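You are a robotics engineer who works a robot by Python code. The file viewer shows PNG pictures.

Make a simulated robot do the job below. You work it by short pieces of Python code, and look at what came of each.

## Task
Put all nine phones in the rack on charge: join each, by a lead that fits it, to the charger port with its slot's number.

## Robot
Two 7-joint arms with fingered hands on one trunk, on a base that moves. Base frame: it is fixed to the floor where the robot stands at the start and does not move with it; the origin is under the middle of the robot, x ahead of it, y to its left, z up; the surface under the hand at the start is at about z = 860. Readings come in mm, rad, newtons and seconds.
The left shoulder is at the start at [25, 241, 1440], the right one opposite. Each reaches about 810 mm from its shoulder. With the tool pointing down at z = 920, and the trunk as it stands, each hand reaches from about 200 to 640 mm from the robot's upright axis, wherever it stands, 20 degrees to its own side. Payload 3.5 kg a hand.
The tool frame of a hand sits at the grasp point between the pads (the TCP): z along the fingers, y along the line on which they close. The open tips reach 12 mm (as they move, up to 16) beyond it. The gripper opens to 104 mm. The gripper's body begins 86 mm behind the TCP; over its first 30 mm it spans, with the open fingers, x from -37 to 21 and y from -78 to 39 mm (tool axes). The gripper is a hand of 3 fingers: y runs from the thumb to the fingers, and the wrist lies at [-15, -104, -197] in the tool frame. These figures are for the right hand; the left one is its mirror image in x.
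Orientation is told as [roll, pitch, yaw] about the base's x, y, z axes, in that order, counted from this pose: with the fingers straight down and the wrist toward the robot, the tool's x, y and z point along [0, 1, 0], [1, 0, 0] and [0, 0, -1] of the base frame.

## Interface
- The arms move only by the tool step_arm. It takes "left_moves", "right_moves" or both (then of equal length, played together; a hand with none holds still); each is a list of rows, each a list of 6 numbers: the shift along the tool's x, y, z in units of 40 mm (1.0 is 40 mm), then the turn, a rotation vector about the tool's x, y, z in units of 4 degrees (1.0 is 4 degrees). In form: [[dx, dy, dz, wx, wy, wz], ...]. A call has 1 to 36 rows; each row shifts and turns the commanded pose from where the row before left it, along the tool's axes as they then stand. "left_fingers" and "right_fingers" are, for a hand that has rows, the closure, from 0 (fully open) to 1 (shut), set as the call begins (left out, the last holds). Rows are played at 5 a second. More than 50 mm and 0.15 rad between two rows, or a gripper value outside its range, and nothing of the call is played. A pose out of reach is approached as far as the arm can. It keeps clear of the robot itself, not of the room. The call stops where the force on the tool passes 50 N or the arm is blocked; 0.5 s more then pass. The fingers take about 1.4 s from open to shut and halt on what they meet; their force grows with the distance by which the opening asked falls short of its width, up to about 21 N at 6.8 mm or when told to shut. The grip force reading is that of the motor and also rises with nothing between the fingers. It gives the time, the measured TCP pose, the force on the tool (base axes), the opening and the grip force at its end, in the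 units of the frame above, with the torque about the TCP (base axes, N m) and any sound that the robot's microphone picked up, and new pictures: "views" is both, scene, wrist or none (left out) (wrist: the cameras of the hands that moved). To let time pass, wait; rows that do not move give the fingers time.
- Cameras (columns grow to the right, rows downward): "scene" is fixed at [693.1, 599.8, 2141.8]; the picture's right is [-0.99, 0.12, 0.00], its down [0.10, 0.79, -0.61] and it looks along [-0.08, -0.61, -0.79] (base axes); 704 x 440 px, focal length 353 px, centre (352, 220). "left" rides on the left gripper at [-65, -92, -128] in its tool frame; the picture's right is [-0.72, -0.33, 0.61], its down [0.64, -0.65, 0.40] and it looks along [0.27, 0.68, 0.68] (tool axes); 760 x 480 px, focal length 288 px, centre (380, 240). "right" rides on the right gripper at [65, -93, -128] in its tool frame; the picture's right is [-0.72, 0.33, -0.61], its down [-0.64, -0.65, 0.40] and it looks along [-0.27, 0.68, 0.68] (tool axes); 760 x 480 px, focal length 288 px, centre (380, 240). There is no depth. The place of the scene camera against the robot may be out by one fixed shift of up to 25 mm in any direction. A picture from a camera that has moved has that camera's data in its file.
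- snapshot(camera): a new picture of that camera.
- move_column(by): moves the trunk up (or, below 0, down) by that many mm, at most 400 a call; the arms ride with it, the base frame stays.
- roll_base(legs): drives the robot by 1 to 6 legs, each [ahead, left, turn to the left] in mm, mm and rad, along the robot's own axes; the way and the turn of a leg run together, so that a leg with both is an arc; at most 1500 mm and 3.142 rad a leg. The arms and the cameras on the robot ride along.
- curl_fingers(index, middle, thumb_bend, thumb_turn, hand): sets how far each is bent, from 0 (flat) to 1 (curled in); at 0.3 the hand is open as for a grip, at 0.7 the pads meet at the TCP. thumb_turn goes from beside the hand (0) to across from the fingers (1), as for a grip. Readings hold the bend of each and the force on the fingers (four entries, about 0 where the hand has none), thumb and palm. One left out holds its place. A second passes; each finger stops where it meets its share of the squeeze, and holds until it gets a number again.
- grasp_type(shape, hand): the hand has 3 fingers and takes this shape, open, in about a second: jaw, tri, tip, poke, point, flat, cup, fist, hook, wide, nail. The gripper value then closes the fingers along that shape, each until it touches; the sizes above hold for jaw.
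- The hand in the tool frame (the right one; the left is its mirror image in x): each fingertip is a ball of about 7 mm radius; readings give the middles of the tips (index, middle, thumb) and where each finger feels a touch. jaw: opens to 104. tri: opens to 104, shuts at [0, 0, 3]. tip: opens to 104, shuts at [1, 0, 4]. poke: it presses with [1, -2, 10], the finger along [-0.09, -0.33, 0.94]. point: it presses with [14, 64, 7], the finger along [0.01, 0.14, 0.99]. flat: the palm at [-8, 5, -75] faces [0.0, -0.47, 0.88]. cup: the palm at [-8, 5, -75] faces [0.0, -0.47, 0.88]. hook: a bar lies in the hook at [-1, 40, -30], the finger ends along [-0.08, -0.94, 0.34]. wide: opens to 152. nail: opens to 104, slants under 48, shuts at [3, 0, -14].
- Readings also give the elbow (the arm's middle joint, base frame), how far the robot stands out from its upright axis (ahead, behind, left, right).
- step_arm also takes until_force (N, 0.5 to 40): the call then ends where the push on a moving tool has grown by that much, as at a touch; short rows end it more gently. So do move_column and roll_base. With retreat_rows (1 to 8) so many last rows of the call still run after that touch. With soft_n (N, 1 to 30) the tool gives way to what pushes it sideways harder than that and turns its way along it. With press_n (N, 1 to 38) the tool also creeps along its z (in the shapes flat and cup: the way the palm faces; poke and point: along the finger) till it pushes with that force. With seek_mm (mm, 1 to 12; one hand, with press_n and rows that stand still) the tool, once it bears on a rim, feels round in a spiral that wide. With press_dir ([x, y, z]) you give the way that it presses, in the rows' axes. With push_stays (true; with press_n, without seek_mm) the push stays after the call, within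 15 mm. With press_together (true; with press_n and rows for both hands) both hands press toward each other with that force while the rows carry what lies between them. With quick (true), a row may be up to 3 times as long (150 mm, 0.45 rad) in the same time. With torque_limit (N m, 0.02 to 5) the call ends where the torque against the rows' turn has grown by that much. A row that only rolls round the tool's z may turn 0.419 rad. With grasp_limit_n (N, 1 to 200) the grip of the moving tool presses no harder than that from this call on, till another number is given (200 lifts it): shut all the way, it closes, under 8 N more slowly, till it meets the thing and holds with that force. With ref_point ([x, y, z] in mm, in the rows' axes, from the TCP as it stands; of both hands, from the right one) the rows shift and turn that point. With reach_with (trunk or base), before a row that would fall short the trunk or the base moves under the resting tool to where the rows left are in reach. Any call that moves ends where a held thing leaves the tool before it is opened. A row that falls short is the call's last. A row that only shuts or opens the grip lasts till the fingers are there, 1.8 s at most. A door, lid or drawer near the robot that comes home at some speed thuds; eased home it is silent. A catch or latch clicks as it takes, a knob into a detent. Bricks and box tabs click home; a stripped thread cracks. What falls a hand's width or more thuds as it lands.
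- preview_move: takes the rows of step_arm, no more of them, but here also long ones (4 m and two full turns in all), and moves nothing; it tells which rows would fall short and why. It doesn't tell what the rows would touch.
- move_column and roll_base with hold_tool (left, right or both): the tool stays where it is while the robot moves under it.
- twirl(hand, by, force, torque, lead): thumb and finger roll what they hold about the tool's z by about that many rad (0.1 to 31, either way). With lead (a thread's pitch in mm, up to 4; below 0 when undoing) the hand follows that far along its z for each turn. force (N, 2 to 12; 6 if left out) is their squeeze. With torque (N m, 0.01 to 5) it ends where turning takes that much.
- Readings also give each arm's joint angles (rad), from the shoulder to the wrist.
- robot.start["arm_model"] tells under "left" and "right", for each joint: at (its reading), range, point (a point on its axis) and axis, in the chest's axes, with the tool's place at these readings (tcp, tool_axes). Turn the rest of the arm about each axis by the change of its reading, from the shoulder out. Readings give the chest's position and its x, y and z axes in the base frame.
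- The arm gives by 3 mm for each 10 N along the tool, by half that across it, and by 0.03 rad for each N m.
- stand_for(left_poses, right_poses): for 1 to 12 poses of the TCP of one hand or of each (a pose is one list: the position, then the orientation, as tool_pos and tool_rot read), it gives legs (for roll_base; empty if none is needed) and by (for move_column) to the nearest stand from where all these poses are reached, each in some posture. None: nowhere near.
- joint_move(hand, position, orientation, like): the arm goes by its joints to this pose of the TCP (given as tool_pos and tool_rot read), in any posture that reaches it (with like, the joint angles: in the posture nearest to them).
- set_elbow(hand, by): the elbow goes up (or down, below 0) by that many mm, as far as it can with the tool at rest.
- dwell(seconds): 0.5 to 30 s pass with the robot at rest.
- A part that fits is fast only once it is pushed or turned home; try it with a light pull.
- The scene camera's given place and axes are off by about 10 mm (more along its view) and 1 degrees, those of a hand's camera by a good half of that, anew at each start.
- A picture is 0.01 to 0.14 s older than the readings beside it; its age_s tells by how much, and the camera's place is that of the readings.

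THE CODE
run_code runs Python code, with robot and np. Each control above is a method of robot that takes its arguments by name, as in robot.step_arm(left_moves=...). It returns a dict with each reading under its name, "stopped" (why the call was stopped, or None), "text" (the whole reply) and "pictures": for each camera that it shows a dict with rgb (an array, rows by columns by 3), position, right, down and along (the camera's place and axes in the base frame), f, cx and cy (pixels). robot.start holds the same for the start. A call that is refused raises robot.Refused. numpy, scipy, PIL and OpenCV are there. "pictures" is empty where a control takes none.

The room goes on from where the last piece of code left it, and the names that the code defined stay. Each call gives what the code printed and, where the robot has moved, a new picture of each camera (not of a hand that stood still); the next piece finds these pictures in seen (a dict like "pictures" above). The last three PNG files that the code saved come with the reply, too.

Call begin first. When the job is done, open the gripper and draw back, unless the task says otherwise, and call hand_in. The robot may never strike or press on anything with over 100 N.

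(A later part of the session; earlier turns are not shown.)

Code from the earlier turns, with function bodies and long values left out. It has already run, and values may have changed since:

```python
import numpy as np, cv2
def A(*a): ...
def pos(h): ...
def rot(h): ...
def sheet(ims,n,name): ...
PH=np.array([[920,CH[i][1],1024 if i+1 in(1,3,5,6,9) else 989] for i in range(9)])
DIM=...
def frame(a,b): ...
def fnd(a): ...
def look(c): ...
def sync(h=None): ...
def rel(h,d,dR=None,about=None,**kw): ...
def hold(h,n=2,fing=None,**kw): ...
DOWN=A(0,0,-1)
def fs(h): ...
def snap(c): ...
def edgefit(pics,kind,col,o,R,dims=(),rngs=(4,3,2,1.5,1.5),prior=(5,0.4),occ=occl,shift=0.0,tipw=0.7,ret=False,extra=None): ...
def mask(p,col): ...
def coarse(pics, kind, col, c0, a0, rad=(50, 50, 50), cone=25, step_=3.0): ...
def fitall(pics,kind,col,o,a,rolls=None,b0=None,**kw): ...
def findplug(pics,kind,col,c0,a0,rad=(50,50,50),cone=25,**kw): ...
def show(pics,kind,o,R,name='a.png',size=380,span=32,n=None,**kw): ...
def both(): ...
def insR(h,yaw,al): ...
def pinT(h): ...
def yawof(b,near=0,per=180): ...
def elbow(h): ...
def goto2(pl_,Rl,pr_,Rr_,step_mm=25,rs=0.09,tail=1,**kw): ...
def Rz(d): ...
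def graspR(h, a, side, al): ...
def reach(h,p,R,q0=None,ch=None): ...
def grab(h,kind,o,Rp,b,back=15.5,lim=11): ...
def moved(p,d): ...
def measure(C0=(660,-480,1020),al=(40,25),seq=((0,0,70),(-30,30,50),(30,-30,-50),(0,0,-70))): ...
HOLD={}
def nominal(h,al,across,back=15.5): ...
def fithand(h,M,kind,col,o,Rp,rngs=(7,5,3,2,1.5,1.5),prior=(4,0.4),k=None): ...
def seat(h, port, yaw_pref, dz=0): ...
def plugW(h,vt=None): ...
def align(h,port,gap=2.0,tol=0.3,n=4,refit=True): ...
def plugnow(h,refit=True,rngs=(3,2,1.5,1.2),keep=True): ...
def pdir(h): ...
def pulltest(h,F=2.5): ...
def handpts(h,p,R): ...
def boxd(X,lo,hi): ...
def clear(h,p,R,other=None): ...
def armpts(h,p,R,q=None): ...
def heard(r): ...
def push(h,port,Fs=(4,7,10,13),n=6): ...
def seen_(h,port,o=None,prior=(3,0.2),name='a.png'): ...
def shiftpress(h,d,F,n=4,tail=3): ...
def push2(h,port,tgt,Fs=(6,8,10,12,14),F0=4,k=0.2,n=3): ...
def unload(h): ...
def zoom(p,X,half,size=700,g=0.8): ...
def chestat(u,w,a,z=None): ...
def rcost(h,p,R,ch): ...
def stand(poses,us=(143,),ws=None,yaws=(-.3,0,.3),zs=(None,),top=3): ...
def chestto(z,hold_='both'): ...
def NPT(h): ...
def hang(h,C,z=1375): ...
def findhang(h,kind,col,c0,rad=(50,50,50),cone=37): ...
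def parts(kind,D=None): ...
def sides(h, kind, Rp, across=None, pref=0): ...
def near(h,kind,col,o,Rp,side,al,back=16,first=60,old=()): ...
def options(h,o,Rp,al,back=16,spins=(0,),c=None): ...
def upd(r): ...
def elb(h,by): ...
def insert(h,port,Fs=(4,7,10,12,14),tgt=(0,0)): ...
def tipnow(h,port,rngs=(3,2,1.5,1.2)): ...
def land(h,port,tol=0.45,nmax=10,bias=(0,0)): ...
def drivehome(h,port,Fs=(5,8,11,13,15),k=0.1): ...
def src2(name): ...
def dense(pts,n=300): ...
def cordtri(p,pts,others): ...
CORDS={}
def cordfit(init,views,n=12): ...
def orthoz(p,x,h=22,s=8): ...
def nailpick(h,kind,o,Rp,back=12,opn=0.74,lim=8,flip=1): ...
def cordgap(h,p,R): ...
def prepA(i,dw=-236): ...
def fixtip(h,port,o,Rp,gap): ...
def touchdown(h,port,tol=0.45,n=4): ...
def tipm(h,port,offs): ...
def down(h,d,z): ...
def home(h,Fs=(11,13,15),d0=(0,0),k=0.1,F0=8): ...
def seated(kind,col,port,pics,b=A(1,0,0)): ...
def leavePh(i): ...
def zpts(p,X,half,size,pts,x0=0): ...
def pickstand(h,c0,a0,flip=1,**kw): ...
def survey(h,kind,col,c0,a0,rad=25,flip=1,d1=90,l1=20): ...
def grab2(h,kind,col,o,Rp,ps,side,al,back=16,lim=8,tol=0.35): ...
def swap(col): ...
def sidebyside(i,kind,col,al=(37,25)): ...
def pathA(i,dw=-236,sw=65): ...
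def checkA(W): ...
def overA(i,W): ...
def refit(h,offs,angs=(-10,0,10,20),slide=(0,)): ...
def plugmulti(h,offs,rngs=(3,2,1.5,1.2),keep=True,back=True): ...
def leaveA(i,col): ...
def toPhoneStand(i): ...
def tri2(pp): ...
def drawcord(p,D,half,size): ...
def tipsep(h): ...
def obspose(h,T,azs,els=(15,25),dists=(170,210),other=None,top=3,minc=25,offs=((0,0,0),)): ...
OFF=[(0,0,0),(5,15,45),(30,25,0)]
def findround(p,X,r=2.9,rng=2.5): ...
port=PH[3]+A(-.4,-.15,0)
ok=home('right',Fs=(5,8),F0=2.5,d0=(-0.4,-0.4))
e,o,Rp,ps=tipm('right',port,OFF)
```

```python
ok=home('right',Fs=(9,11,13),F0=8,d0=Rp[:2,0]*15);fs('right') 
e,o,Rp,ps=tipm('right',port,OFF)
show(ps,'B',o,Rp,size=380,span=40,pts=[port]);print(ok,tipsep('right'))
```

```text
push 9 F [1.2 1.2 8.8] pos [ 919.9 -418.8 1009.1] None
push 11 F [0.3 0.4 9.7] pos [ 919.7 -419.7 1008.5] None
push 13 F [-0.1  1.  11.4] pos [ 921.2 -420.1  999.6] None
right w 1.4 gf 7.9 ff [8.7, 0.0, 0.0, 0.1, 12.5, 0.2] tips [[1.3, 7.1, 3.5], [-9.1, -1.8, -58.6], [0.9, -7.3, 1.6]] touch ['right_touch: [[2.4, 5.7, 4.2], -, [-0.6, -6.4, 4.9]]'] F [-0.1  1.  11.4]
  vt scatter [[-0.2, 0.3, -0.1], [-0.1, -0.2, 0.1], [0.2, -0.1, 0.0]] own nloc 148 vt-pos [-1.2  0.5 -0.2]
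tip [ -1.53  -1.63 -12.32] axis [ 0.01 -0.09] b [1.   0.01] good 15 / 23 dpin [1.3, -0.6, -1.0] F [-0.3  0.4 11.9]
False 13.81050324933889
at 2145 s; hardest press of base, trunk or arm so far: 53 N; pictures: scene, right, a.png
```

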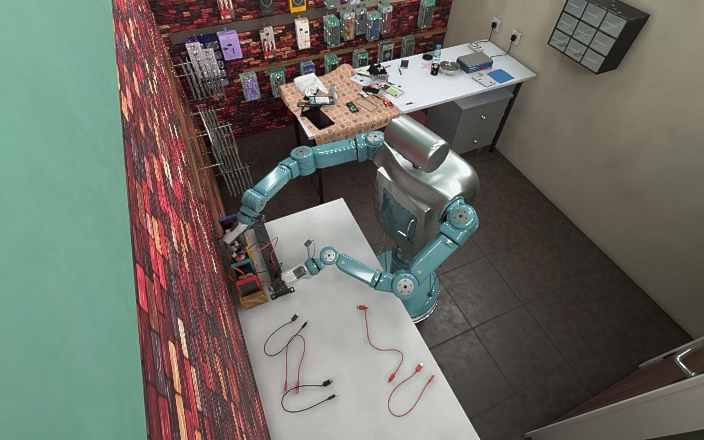

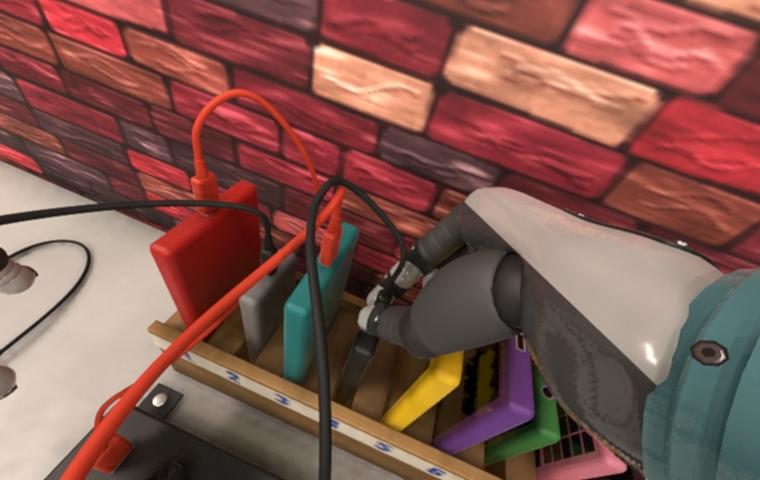

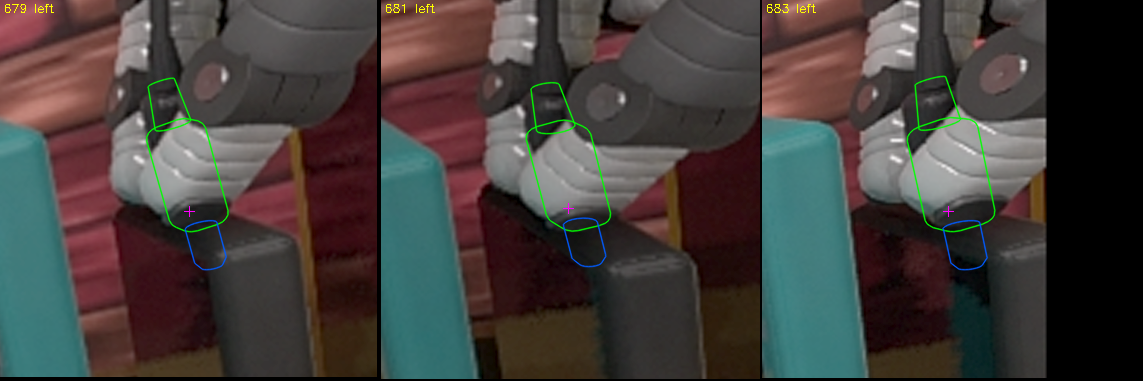

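```python
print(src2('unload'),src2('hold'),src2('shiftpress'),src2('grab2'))
print(HOLD['right'],rot('right').round(2))
```

```text
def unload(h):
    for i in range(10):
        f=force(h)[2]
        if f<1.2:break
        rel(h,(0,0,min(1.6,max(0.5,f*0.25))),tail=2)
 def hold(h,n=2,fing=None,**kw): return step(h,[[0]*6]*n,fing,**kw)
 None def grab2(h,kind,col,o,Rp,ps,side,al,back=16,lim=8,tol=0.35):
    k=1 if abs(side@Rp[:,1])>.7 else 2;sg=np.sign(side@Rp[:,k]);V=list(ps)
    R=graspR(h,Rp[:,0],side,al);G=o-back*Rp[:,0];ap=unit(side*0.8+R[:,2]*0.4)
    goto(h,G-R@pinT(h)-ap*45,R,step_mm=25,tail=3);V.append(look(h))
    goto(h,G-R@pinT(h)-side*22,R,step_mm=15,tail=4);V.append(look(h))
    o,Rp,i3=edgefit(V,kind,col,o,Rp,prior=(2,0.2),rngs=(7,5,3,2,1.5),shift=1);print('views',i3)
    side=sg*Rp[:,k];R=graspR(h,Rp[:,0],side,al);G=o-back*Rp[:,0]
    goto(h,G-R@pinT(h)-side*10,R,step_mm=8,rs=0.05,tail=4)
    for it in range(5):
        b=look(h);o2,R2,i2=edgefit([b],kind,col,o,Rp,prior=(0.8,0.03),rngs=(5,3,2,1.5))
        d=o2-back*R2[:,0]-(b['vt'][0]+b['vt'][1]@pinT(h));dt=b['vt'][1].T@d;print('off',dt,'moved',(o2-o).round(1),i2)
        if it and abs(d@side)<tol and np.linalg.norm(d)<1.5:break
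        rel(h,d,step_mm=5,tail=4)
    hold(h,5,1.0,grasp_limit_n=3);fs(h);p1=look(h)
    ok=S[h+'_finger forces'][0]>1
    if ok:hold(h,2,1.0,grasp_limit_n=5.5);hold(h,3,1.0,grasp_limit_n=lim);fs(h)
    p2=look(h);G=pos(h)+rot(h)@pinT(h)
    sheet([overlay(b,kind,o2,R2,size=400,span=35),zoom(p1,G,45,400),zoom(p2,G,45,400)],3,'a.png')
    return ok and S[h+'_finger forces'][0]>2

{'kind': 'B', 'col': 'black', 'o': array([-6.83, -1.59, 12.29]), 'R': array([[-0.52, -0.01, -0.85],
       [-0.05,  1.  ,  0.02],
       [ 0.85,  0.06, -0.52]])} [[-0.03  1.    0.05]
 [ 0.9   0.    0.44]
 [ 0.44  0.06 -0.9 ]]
at 2145 s; hardest press of base, trunk or arm so far: 53 N; pictures: none, as the robot has not moved
```

```python
unload('right');hold('right',3,0.78);sync('right');print(DIM['B'])
r=rel('right',(0,0,14),step_mm=3,until_force=2,tail=2);fs('right')
pics=both();o1=seated('B','black',port,pics)
```

```text
{'L': 23.0, 'W': 8.2, 'T': 8.2, 'r': 2.4, 'l': 9.4, 'w': 5.0, 't': 4.3, 'bl': 9.0, 'b0': 2.8, 'b1': 2.05}
right w 21.1 gf 0.0 ff [0.0, 0.1, 0.0, 0.0, 0.0, 0.0] tips [[0.4, 18.5, 3.8], [-8.9, -3.2, -46.5], [0.1, -20.0, 2.4]] touch [] F [ 0.  -0.3 -0.3]
seated [-3.79  1.9   4.47] [-0.   -0.01] {'n': 85, 'med': 0.14, 'good': 85}
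at 2155 s; hardest press of base, trunk or arm so far: 53 N; pictures: scene, right, a.png
```

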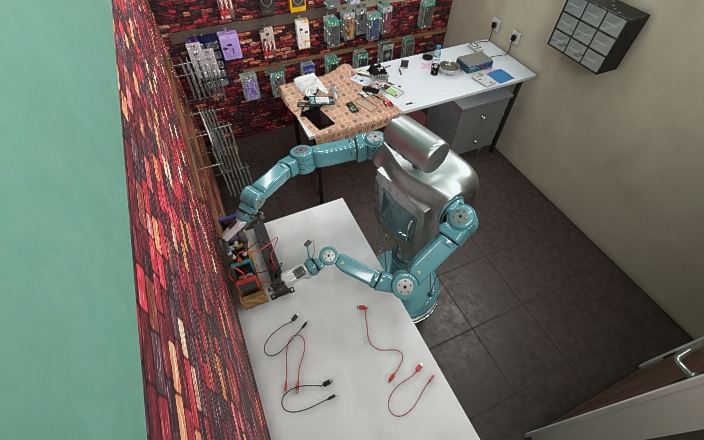

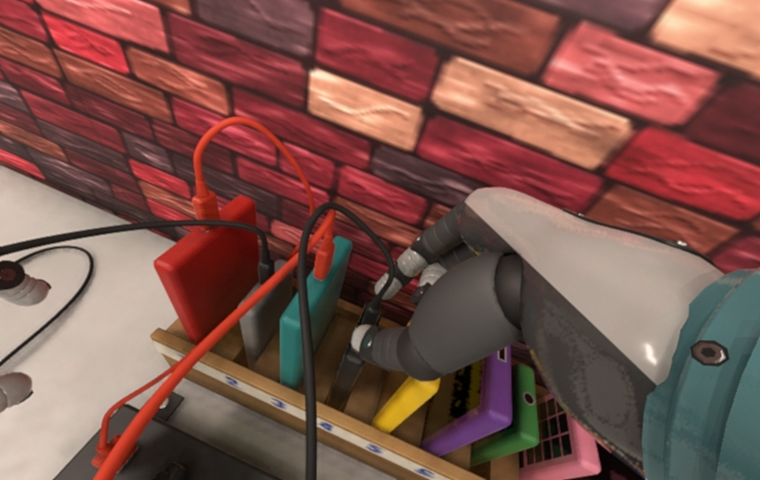

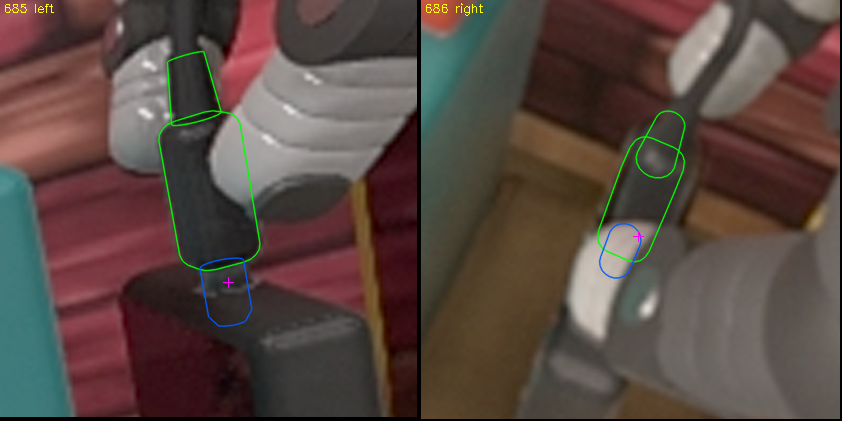

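```python
b=pics[1];vp,vR=b['vt'];print('pin now',vp+vR@pinT('right')-port,pos('right')+rot('right')@pinT('right')-port,pinT('right'))
G=port+A(0,0,4.5+23+5)
d=G-(vp+vR@pinT('right'));print(d)
r=rel('right',d,step_mm=3,until_force=2,tail=3)
pics=both();b=pics[1];vp,vR=b['vt'];print('pin now',vp+vR@pinT('right')-port)
o2,R2,i2=edgefit([b],'B','black',port+A(0,0,4.5),frame(DOWN,A(1,0,0)),prior=(0.8,0.03),rngs=(4,3,2,1.5),tipw=0);print(o2-port,R2[:,0],i2)
show(pics,'B',o2,R2,size=420,span=40,pts=[vp+vR@pinT('right')])
```

```text
pin now [-1.89 -0.28 22.07] [-0.86 -0.11 20.95] [ 0.5 -1.5  4. ]
[ 1.89  0.28 10.43]
pin now [-0.19  0.84 32.64]
numpy/_core/fromnumeric.py:3860: RuntimeWarning: Mean of empty slice.
  return _methods._mean(a, axis=axis, dtype=dtype,
numpy/_core/_methods.py:144: RuntimeWarning: invalid value encountered in scalar divide
  ret = ret.dtype.type(ret / rcount)
[0.  0.  4.5] [-0.  0. -1.] {'n': 0, 'med': nan, 'good': 0}
at 2157 s; hardest press of base, trunk or arm so far: 53 N; pictures: scene, right, a.png
```

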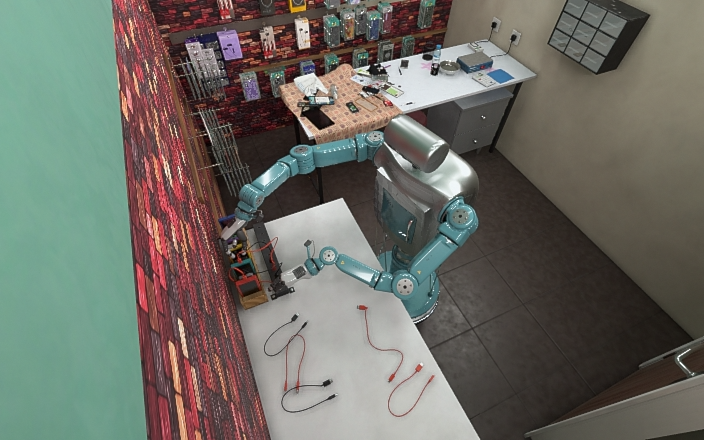

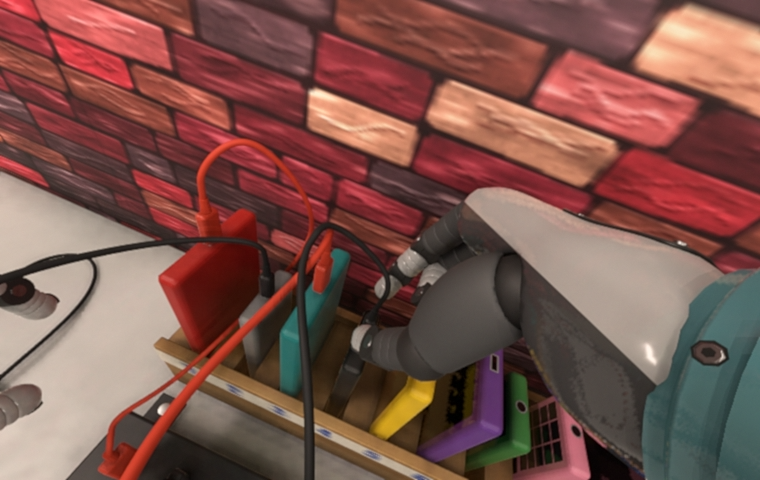

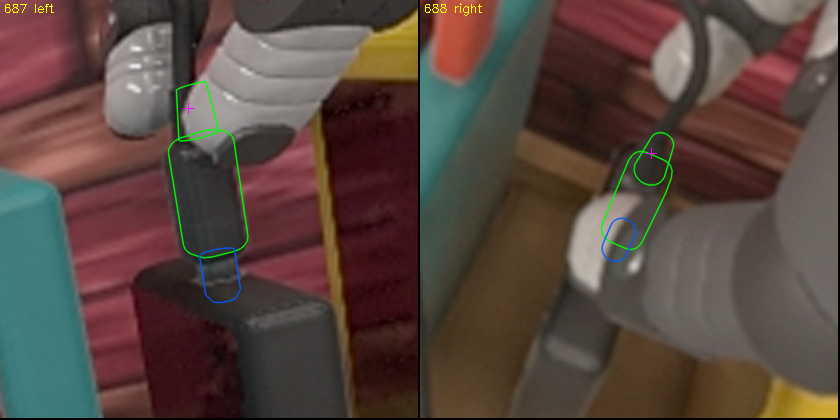

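```python
V=[pics[0],pics[1]];tot=A(0,0,0)
for d in OFF[1:]:
    rel('left',A(*d)-tot,step_mm=15,tail=3);tot=A(*d);V.append(look('left'))
rel('left',-tot,step_mm=15,tail=3)
o2,R2,i2=edgefit(V,'B','black',port+A(0,1.5,4),frame(DOWN,A(1,0,0)),prior=(2,0.05),rngs=(4,3,2,1.5,1.2),tipw=0);print(o2-port,R2[:,0],i2)
show(V,'B',o2,R2,size=380,span=36,pts=[vp+vR@pinT('right')])
```

```text
[-0.85  0.74  3.49] [-0.   -0.02 -1.  ] {'n': 214, 'med': 0.17, 'good': 203}
at 2162 s; hardest press of base, trunk or arm so far: 53 N; pictures: scene, a.png
```

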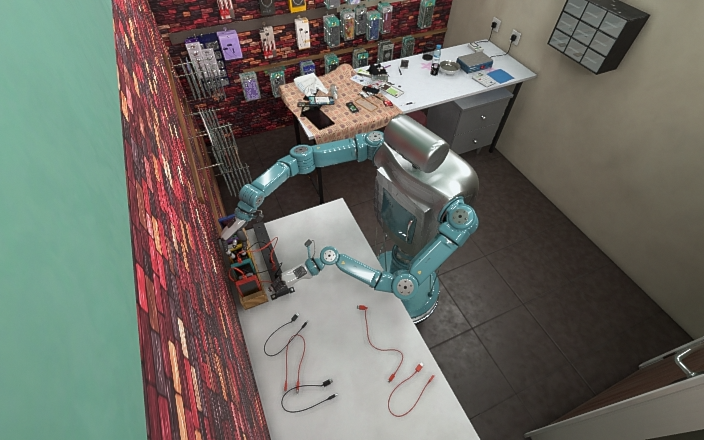

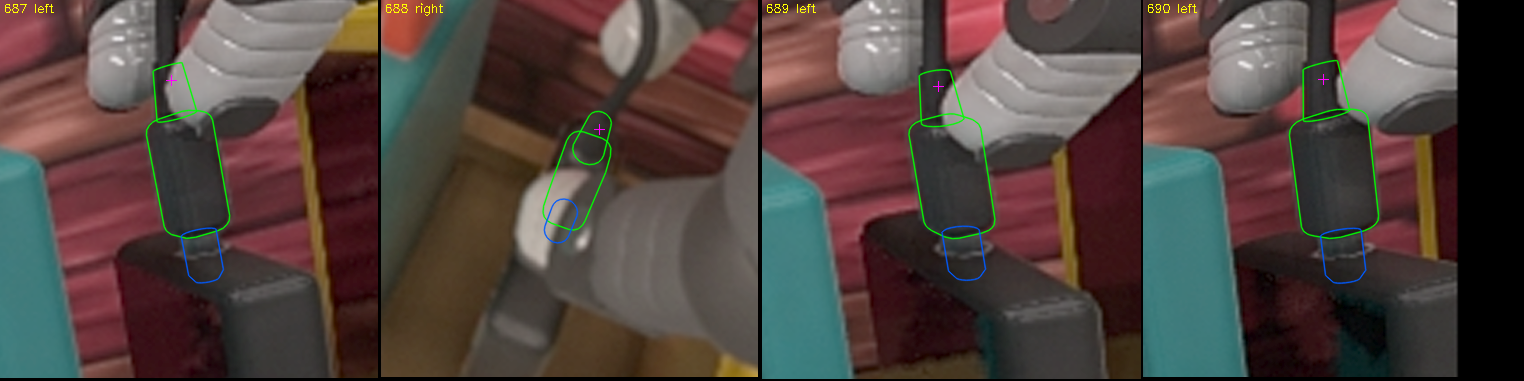

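```python
rel('right',A(-.6,1.0,-0.5),step_mm=2,tail=3)
hold('right',5,1.0,grasp_limit_n=3);fs('right')
hold('right',2,1.0,grasp_limit_n=5.5);hold('right',3,1.0,grasp_limit_n=9);fs('right')
sync('right');hold('right',4,press_n=3,press_dir=pdir('right'));fs('right');print(pos('right'))
pics=both();sheet([zoom(p,port+A(0,0,20),40,420) for p in pics],2,'a.png')
```

```text
right w 0.0 gf 3.0 ff [4.1, 0.0, 0.0, 0.0, 3.8, 0.1] tips [[1.2, 4.7, 4.5], [-8.8, -2.4, -52.5], [0.5, -10.3, 3.5]] touch ['right_touch: [[0.6, -0.5, 5.1], -, [0.9, -5.0, 3.5]]'] F [ 0.7 -0.2  1.1]
right w 0.0 gf 9.2 ff [10.4, 0.0, 0.0, 0.1, 10.7, 0.1] tips [[2.6, 4.0, 3.9], [-8.7, -2.1, -59.6], [-0.9, -10.8, 3.1]] touch ['right_touch: [[0.5, -1.1, 4.3], -, [-0.3, -6.1, 4.8]]'] F [-0.6 -1.   2.8]
right w 0.0 gf 8.9 ff [10.7, 0.0, 0.0, 0.1, 10.5, 0.0] tips [[2.6, 4.0, 3.9], [-7.9, -2.7, -59.2], [-0.1, -11.7, 3.1]] touch ['right_touch: [[2.0, -0.7, 4.9], -, [0.2, -4.6, 4.4]]'] F [ 0.4 -0.1  2.3]
[ 921.99 -419.55 1023.5 ]
at 2167 s; hardest press of base, trunk or arm so far: 53 N; pictures: scene, right, a.png
```

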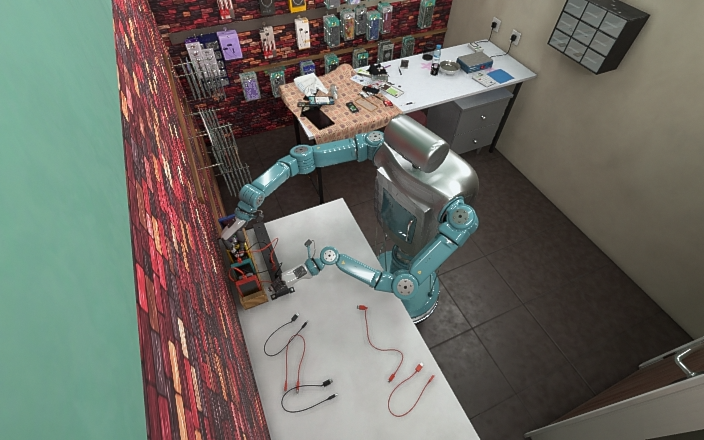

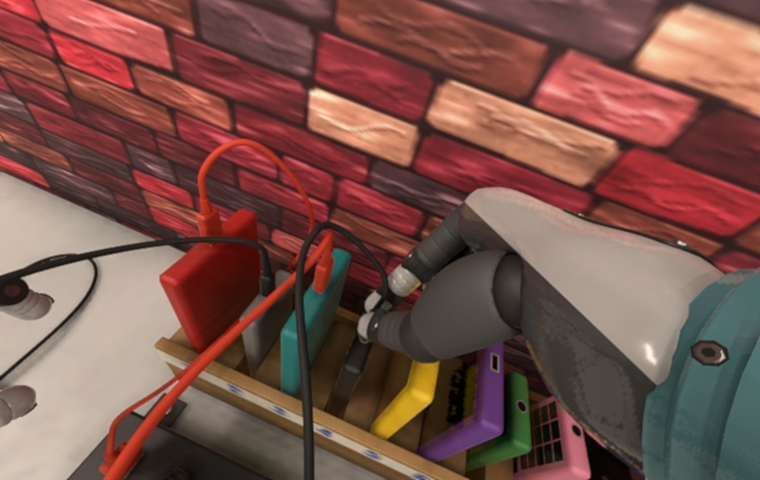

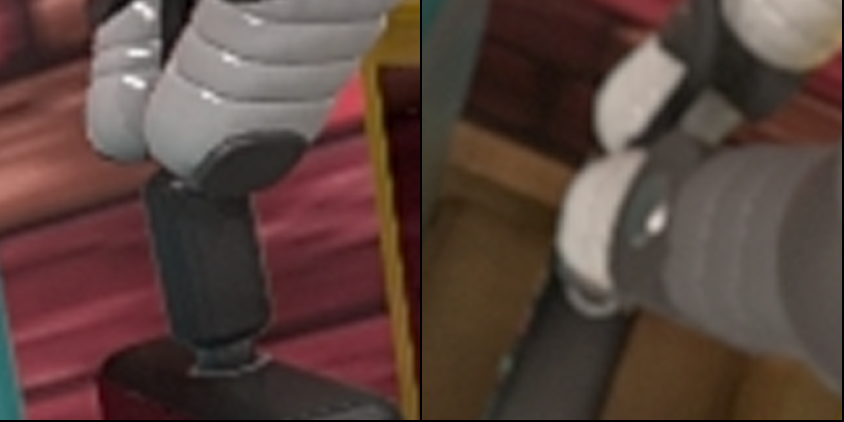

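```python
ok=home('right',Fs=(6,9,12,14,17),F0=3);fs('right');print(ok)
pics=both();sheet([zoom(p,port+A(0,0,20),40,420) for p in pics],2,'a.png')
```

```text
push 6 F [-0.2 -0.7  5.1] pos [ 923.3 -421.1 1023.8] None
push 9 F [-0.7 -0.9  8.3] pos [ 922.1 -421.6 1022.3] None
SOUND ['heard: snap']
push 12 F [-0.4 -0.9 10.3] pos [ 921.9 -421.8 1020.3] None
right w 0.0 gf 9.0 ff [11.8, 0.1, 0.1, 0.0, 11.9, 0.1] tips [[2.6, 4.0, 3.9], [-7.9, -2.7, -59.2], [-0.1, -11.7, 3.1]] touch ['right_touch: [[1.1, -1.3, 3.8], -, [1.2, -5.0, 5.2]]'] F [ 0.8 -0.9  9.1]
True
at 2172 s; hardest press of base, trunk or arm so far: 53 N; pictures: scene, right, a.png
```

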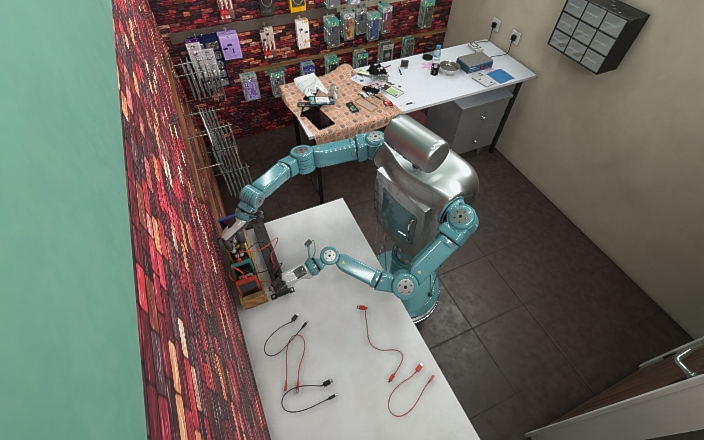

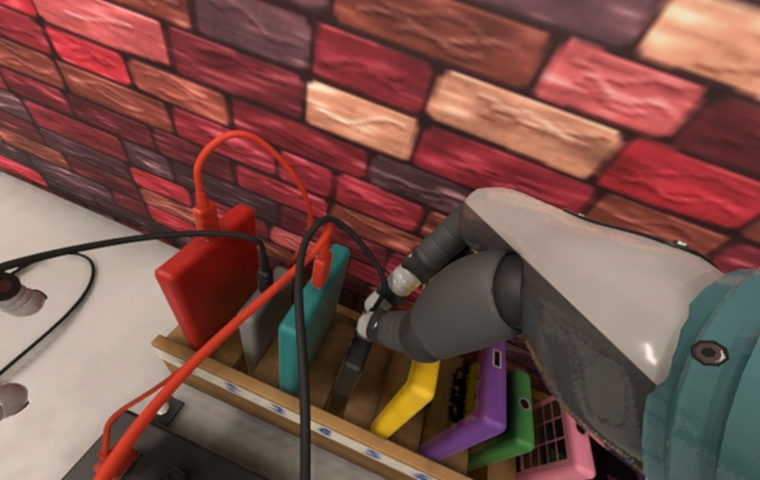

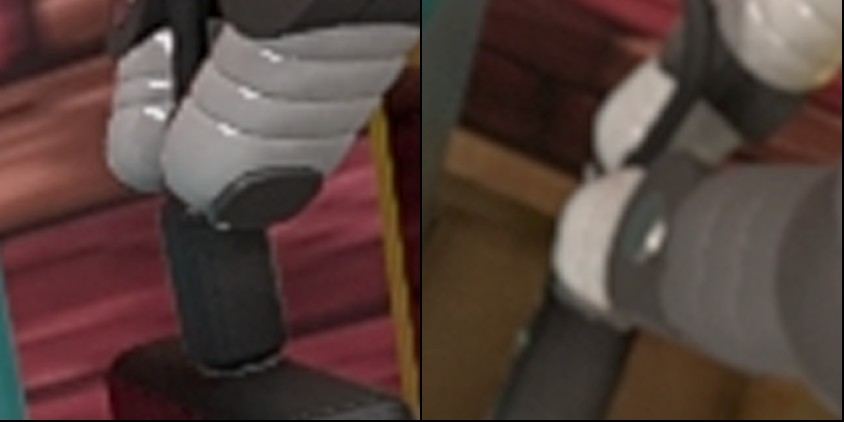

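```python
print(leavePh(3));fs('right')
pics=both();o1=seated('B','black',port,pics)
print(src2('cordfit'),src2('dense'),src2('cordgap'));print({k:np.round(v).tolist() for k,v in CORDS.items()})
```

```text
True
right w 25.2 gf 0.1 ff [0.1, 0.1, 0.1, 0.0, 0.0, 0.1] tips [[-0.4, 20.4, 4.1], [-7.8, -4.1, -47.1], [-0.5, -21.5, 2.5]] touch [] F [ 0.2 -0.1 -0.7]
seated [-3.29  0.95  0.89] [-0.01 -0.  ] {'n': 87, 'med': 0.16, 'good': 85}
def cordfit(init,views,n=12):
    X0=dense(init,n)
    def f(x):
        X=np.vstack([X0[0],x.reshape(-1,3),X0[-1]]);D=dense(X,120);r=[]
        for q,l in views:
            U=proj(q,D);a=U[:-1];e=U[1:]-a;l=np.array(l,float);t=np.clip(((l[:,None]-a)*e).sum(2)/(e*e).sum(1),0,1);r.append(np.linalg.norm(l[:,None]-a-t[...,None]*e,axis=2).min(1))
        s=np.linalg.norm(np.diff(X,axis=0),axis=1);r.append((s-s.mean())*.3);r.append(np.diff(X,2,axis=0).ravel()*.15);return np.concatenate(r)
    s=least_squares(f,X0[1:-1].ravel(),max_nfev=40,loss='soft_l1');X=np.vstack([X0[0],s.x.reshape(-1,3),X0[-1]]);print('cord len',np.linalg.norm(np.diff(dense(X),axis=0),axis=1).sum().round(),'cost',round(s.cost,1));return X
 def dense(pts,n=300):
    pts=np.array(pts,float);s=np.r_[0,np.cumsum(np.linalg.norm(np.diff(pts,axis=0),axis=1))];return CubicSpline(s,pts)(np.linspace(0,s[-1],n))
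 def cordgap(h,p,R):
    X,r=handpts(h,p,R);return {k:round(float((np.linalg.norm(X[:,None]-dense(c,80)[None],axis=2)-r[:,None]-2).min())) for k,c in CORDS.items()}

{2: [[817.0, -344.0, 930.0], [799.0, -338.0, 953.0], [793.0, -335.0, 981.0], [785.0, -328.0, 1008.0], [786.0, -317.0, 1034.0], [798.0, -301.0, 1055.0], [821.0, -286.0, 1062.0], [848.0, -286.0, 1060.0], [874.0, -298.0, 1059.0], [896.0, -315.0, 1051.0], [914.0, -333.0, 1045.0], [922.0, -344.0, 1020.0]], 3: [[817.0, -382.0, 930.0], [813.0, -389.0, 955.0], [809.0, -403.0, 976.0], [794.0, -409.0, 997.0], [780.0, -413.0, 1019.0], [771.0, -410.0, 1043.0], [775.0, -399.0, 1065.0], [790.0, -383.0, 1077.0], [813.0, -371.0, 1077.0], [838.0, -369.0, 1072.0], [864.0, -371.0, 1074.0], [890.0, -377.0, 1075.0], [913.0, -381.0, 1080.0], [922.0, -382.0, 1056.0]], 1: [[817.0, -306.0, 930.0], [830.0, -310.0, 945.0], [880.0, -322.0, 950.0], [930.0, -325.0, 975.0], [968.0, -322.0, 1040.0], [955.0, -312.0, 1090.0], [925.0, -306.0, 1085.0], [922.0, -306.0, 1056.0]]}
at 2185 s; hardest press of base, trunk or arm so far: 53 N; pictures: scene, right, a.png
```

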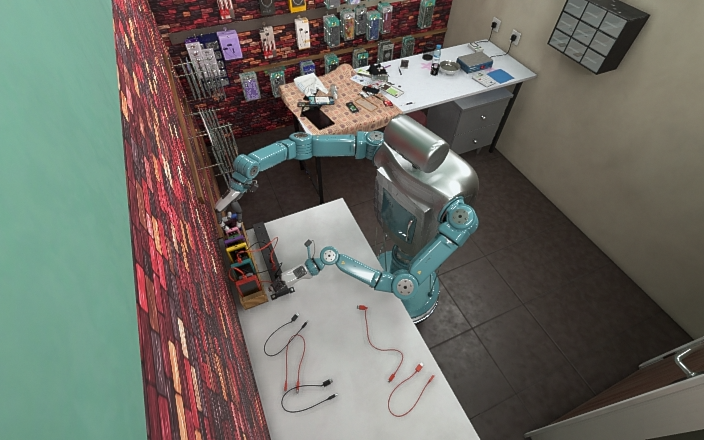

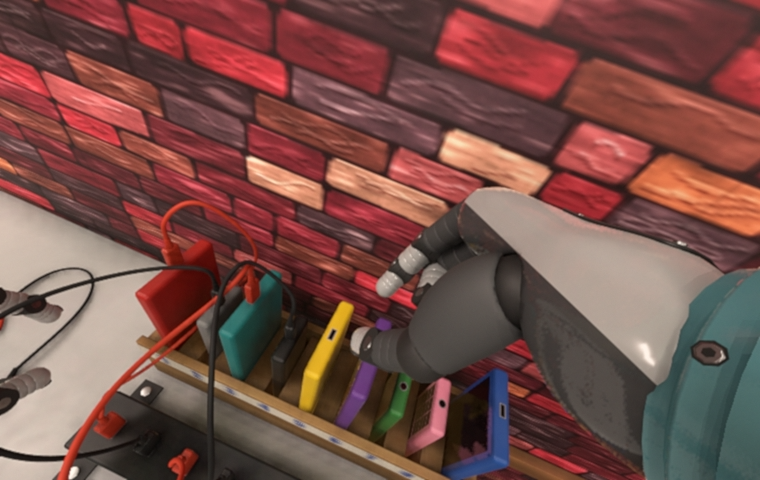

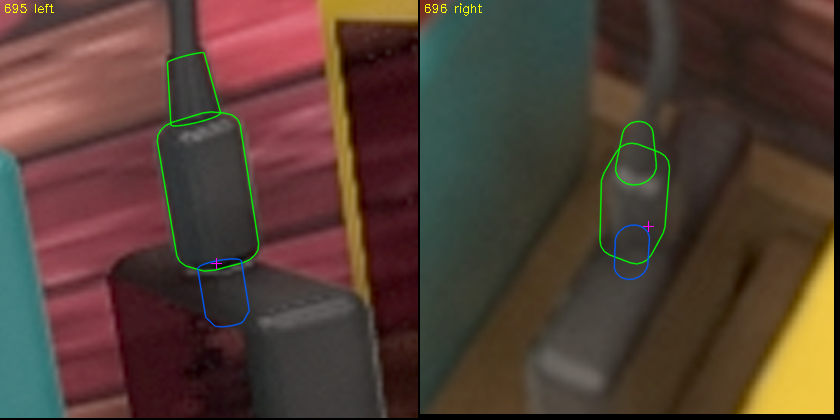

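```python
print(pos('right'),RPYof(rot('right')) if 'RPYof' in globals() else rot('right').round(2))
r=rel('left',(-20,50,20),step_mm=10,until_force=3)
r=rel('left',(-40,30,60),step_mm=15,until_force=3,tail=3)
pics=both();print(pos('left'))
from PIL import Image
Image.fromarray(pics[0]['rgb']).resize((1520,960),Image.LANCZOS).save('a.png');Image.fromarray(pics[1]['rgb']).resize((1520,960),Image.LANCZOS).save('b.png')
```

```text
[ 906.84 -485.25 1106.  ] [[-0.02  1.    0.05]
 [ 0.9  -0.    0.44]
 [ 0.44  0.05 -0.9 ]]
[ 772.85 -175.98 1066.1 ]
at 2192 s; hardest press of base, trunk or arm so far: 53 N; pictures: scene, left, a.png, b.png
```

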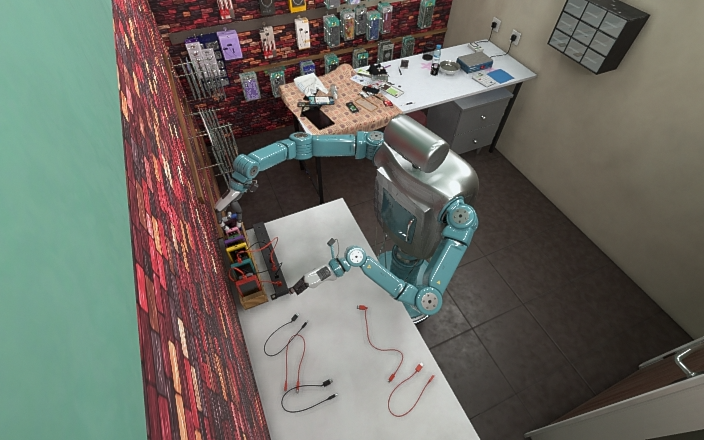

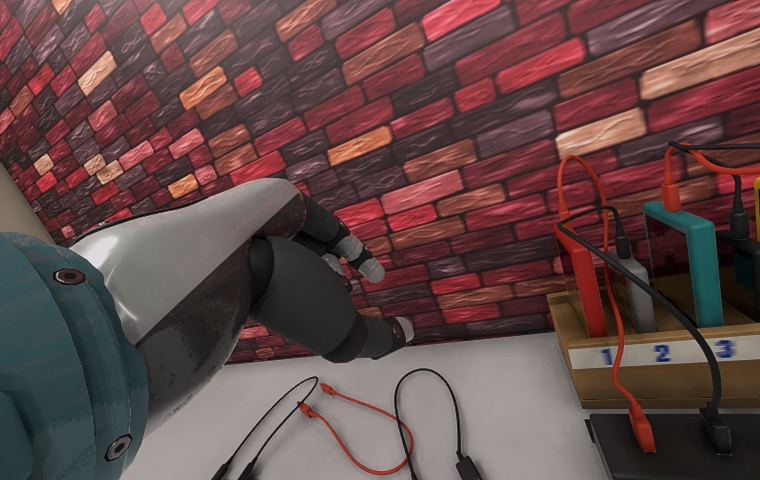

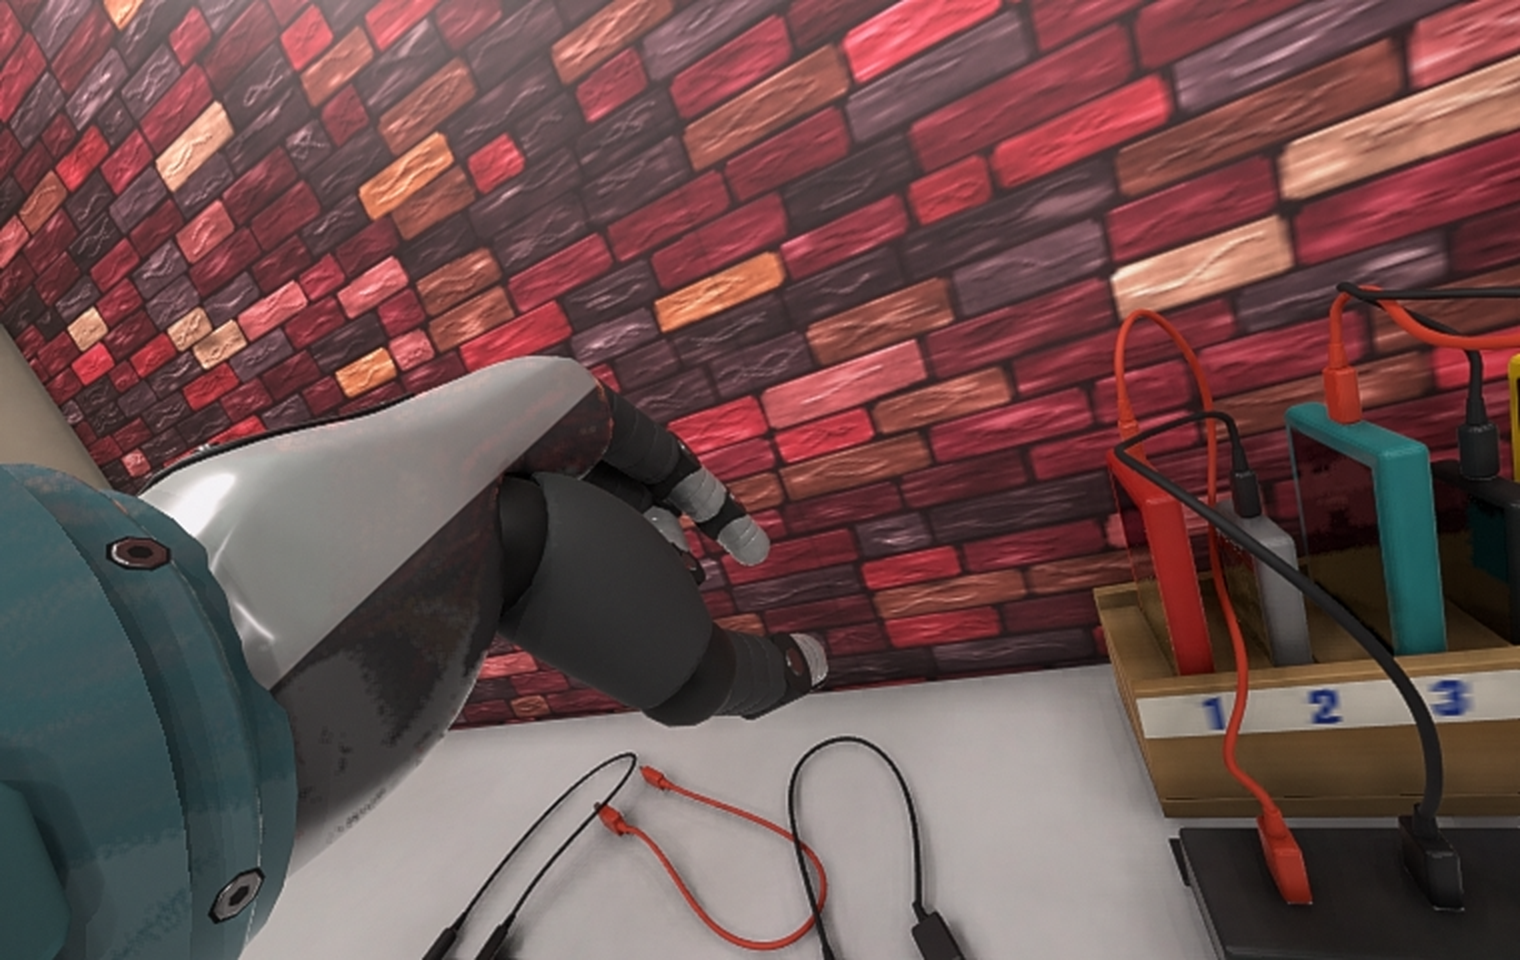

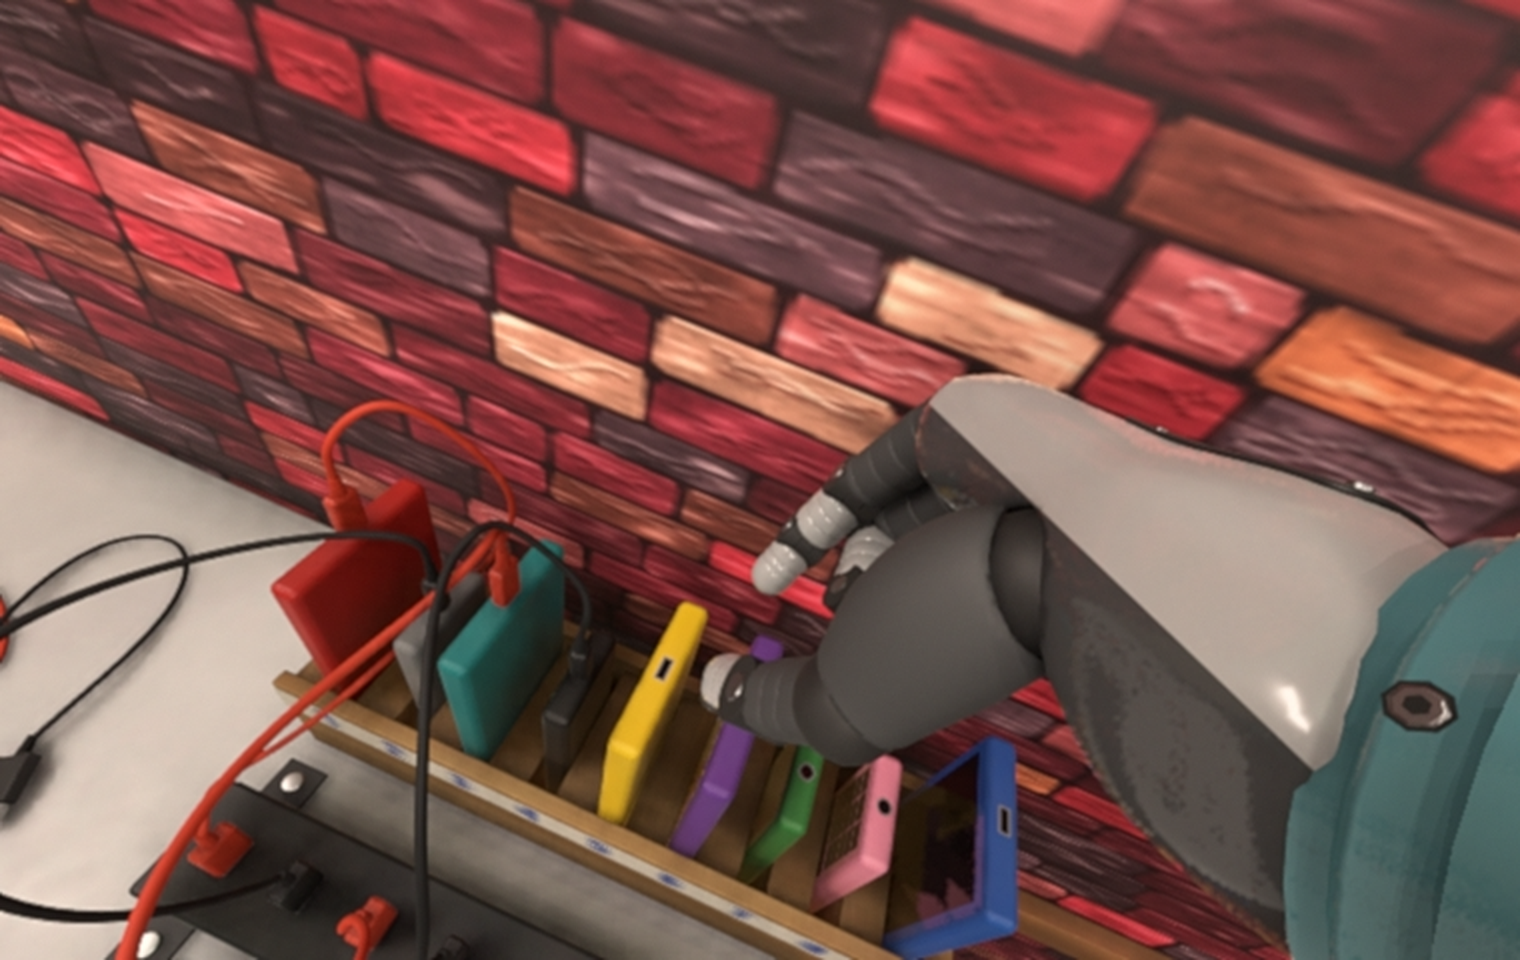

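```python
r=rel('right',(-40,-10,50),step_mm=12,until_force=3)
r=rel('right',(-110,-20,0),step_mm=15,until_force=3,tail=3);q1=look('right')
r=rel('left',(-60,-120,30),dR=Rz(np.radians(-35)),step_mm=20,until_force=3,tail=3);q2=look('left')
Image.fromarray(q1['rgb']).resize((1520,960),Image.LANCZOS).save('a.png');Image.fromarray(q2['rgb']).resize((1520,960),Image.LANCZOS).save('b.png');print(pos('right'),pos('left'))
```

```text
[ 756.53 -514.32 1156.5 ] [ 714.56 -294.45 1096.6 ]
at 2207 s; hardest press of base, trunk or arm so far: 53 N; pictures: scene, right, left, a.png, b.png
```

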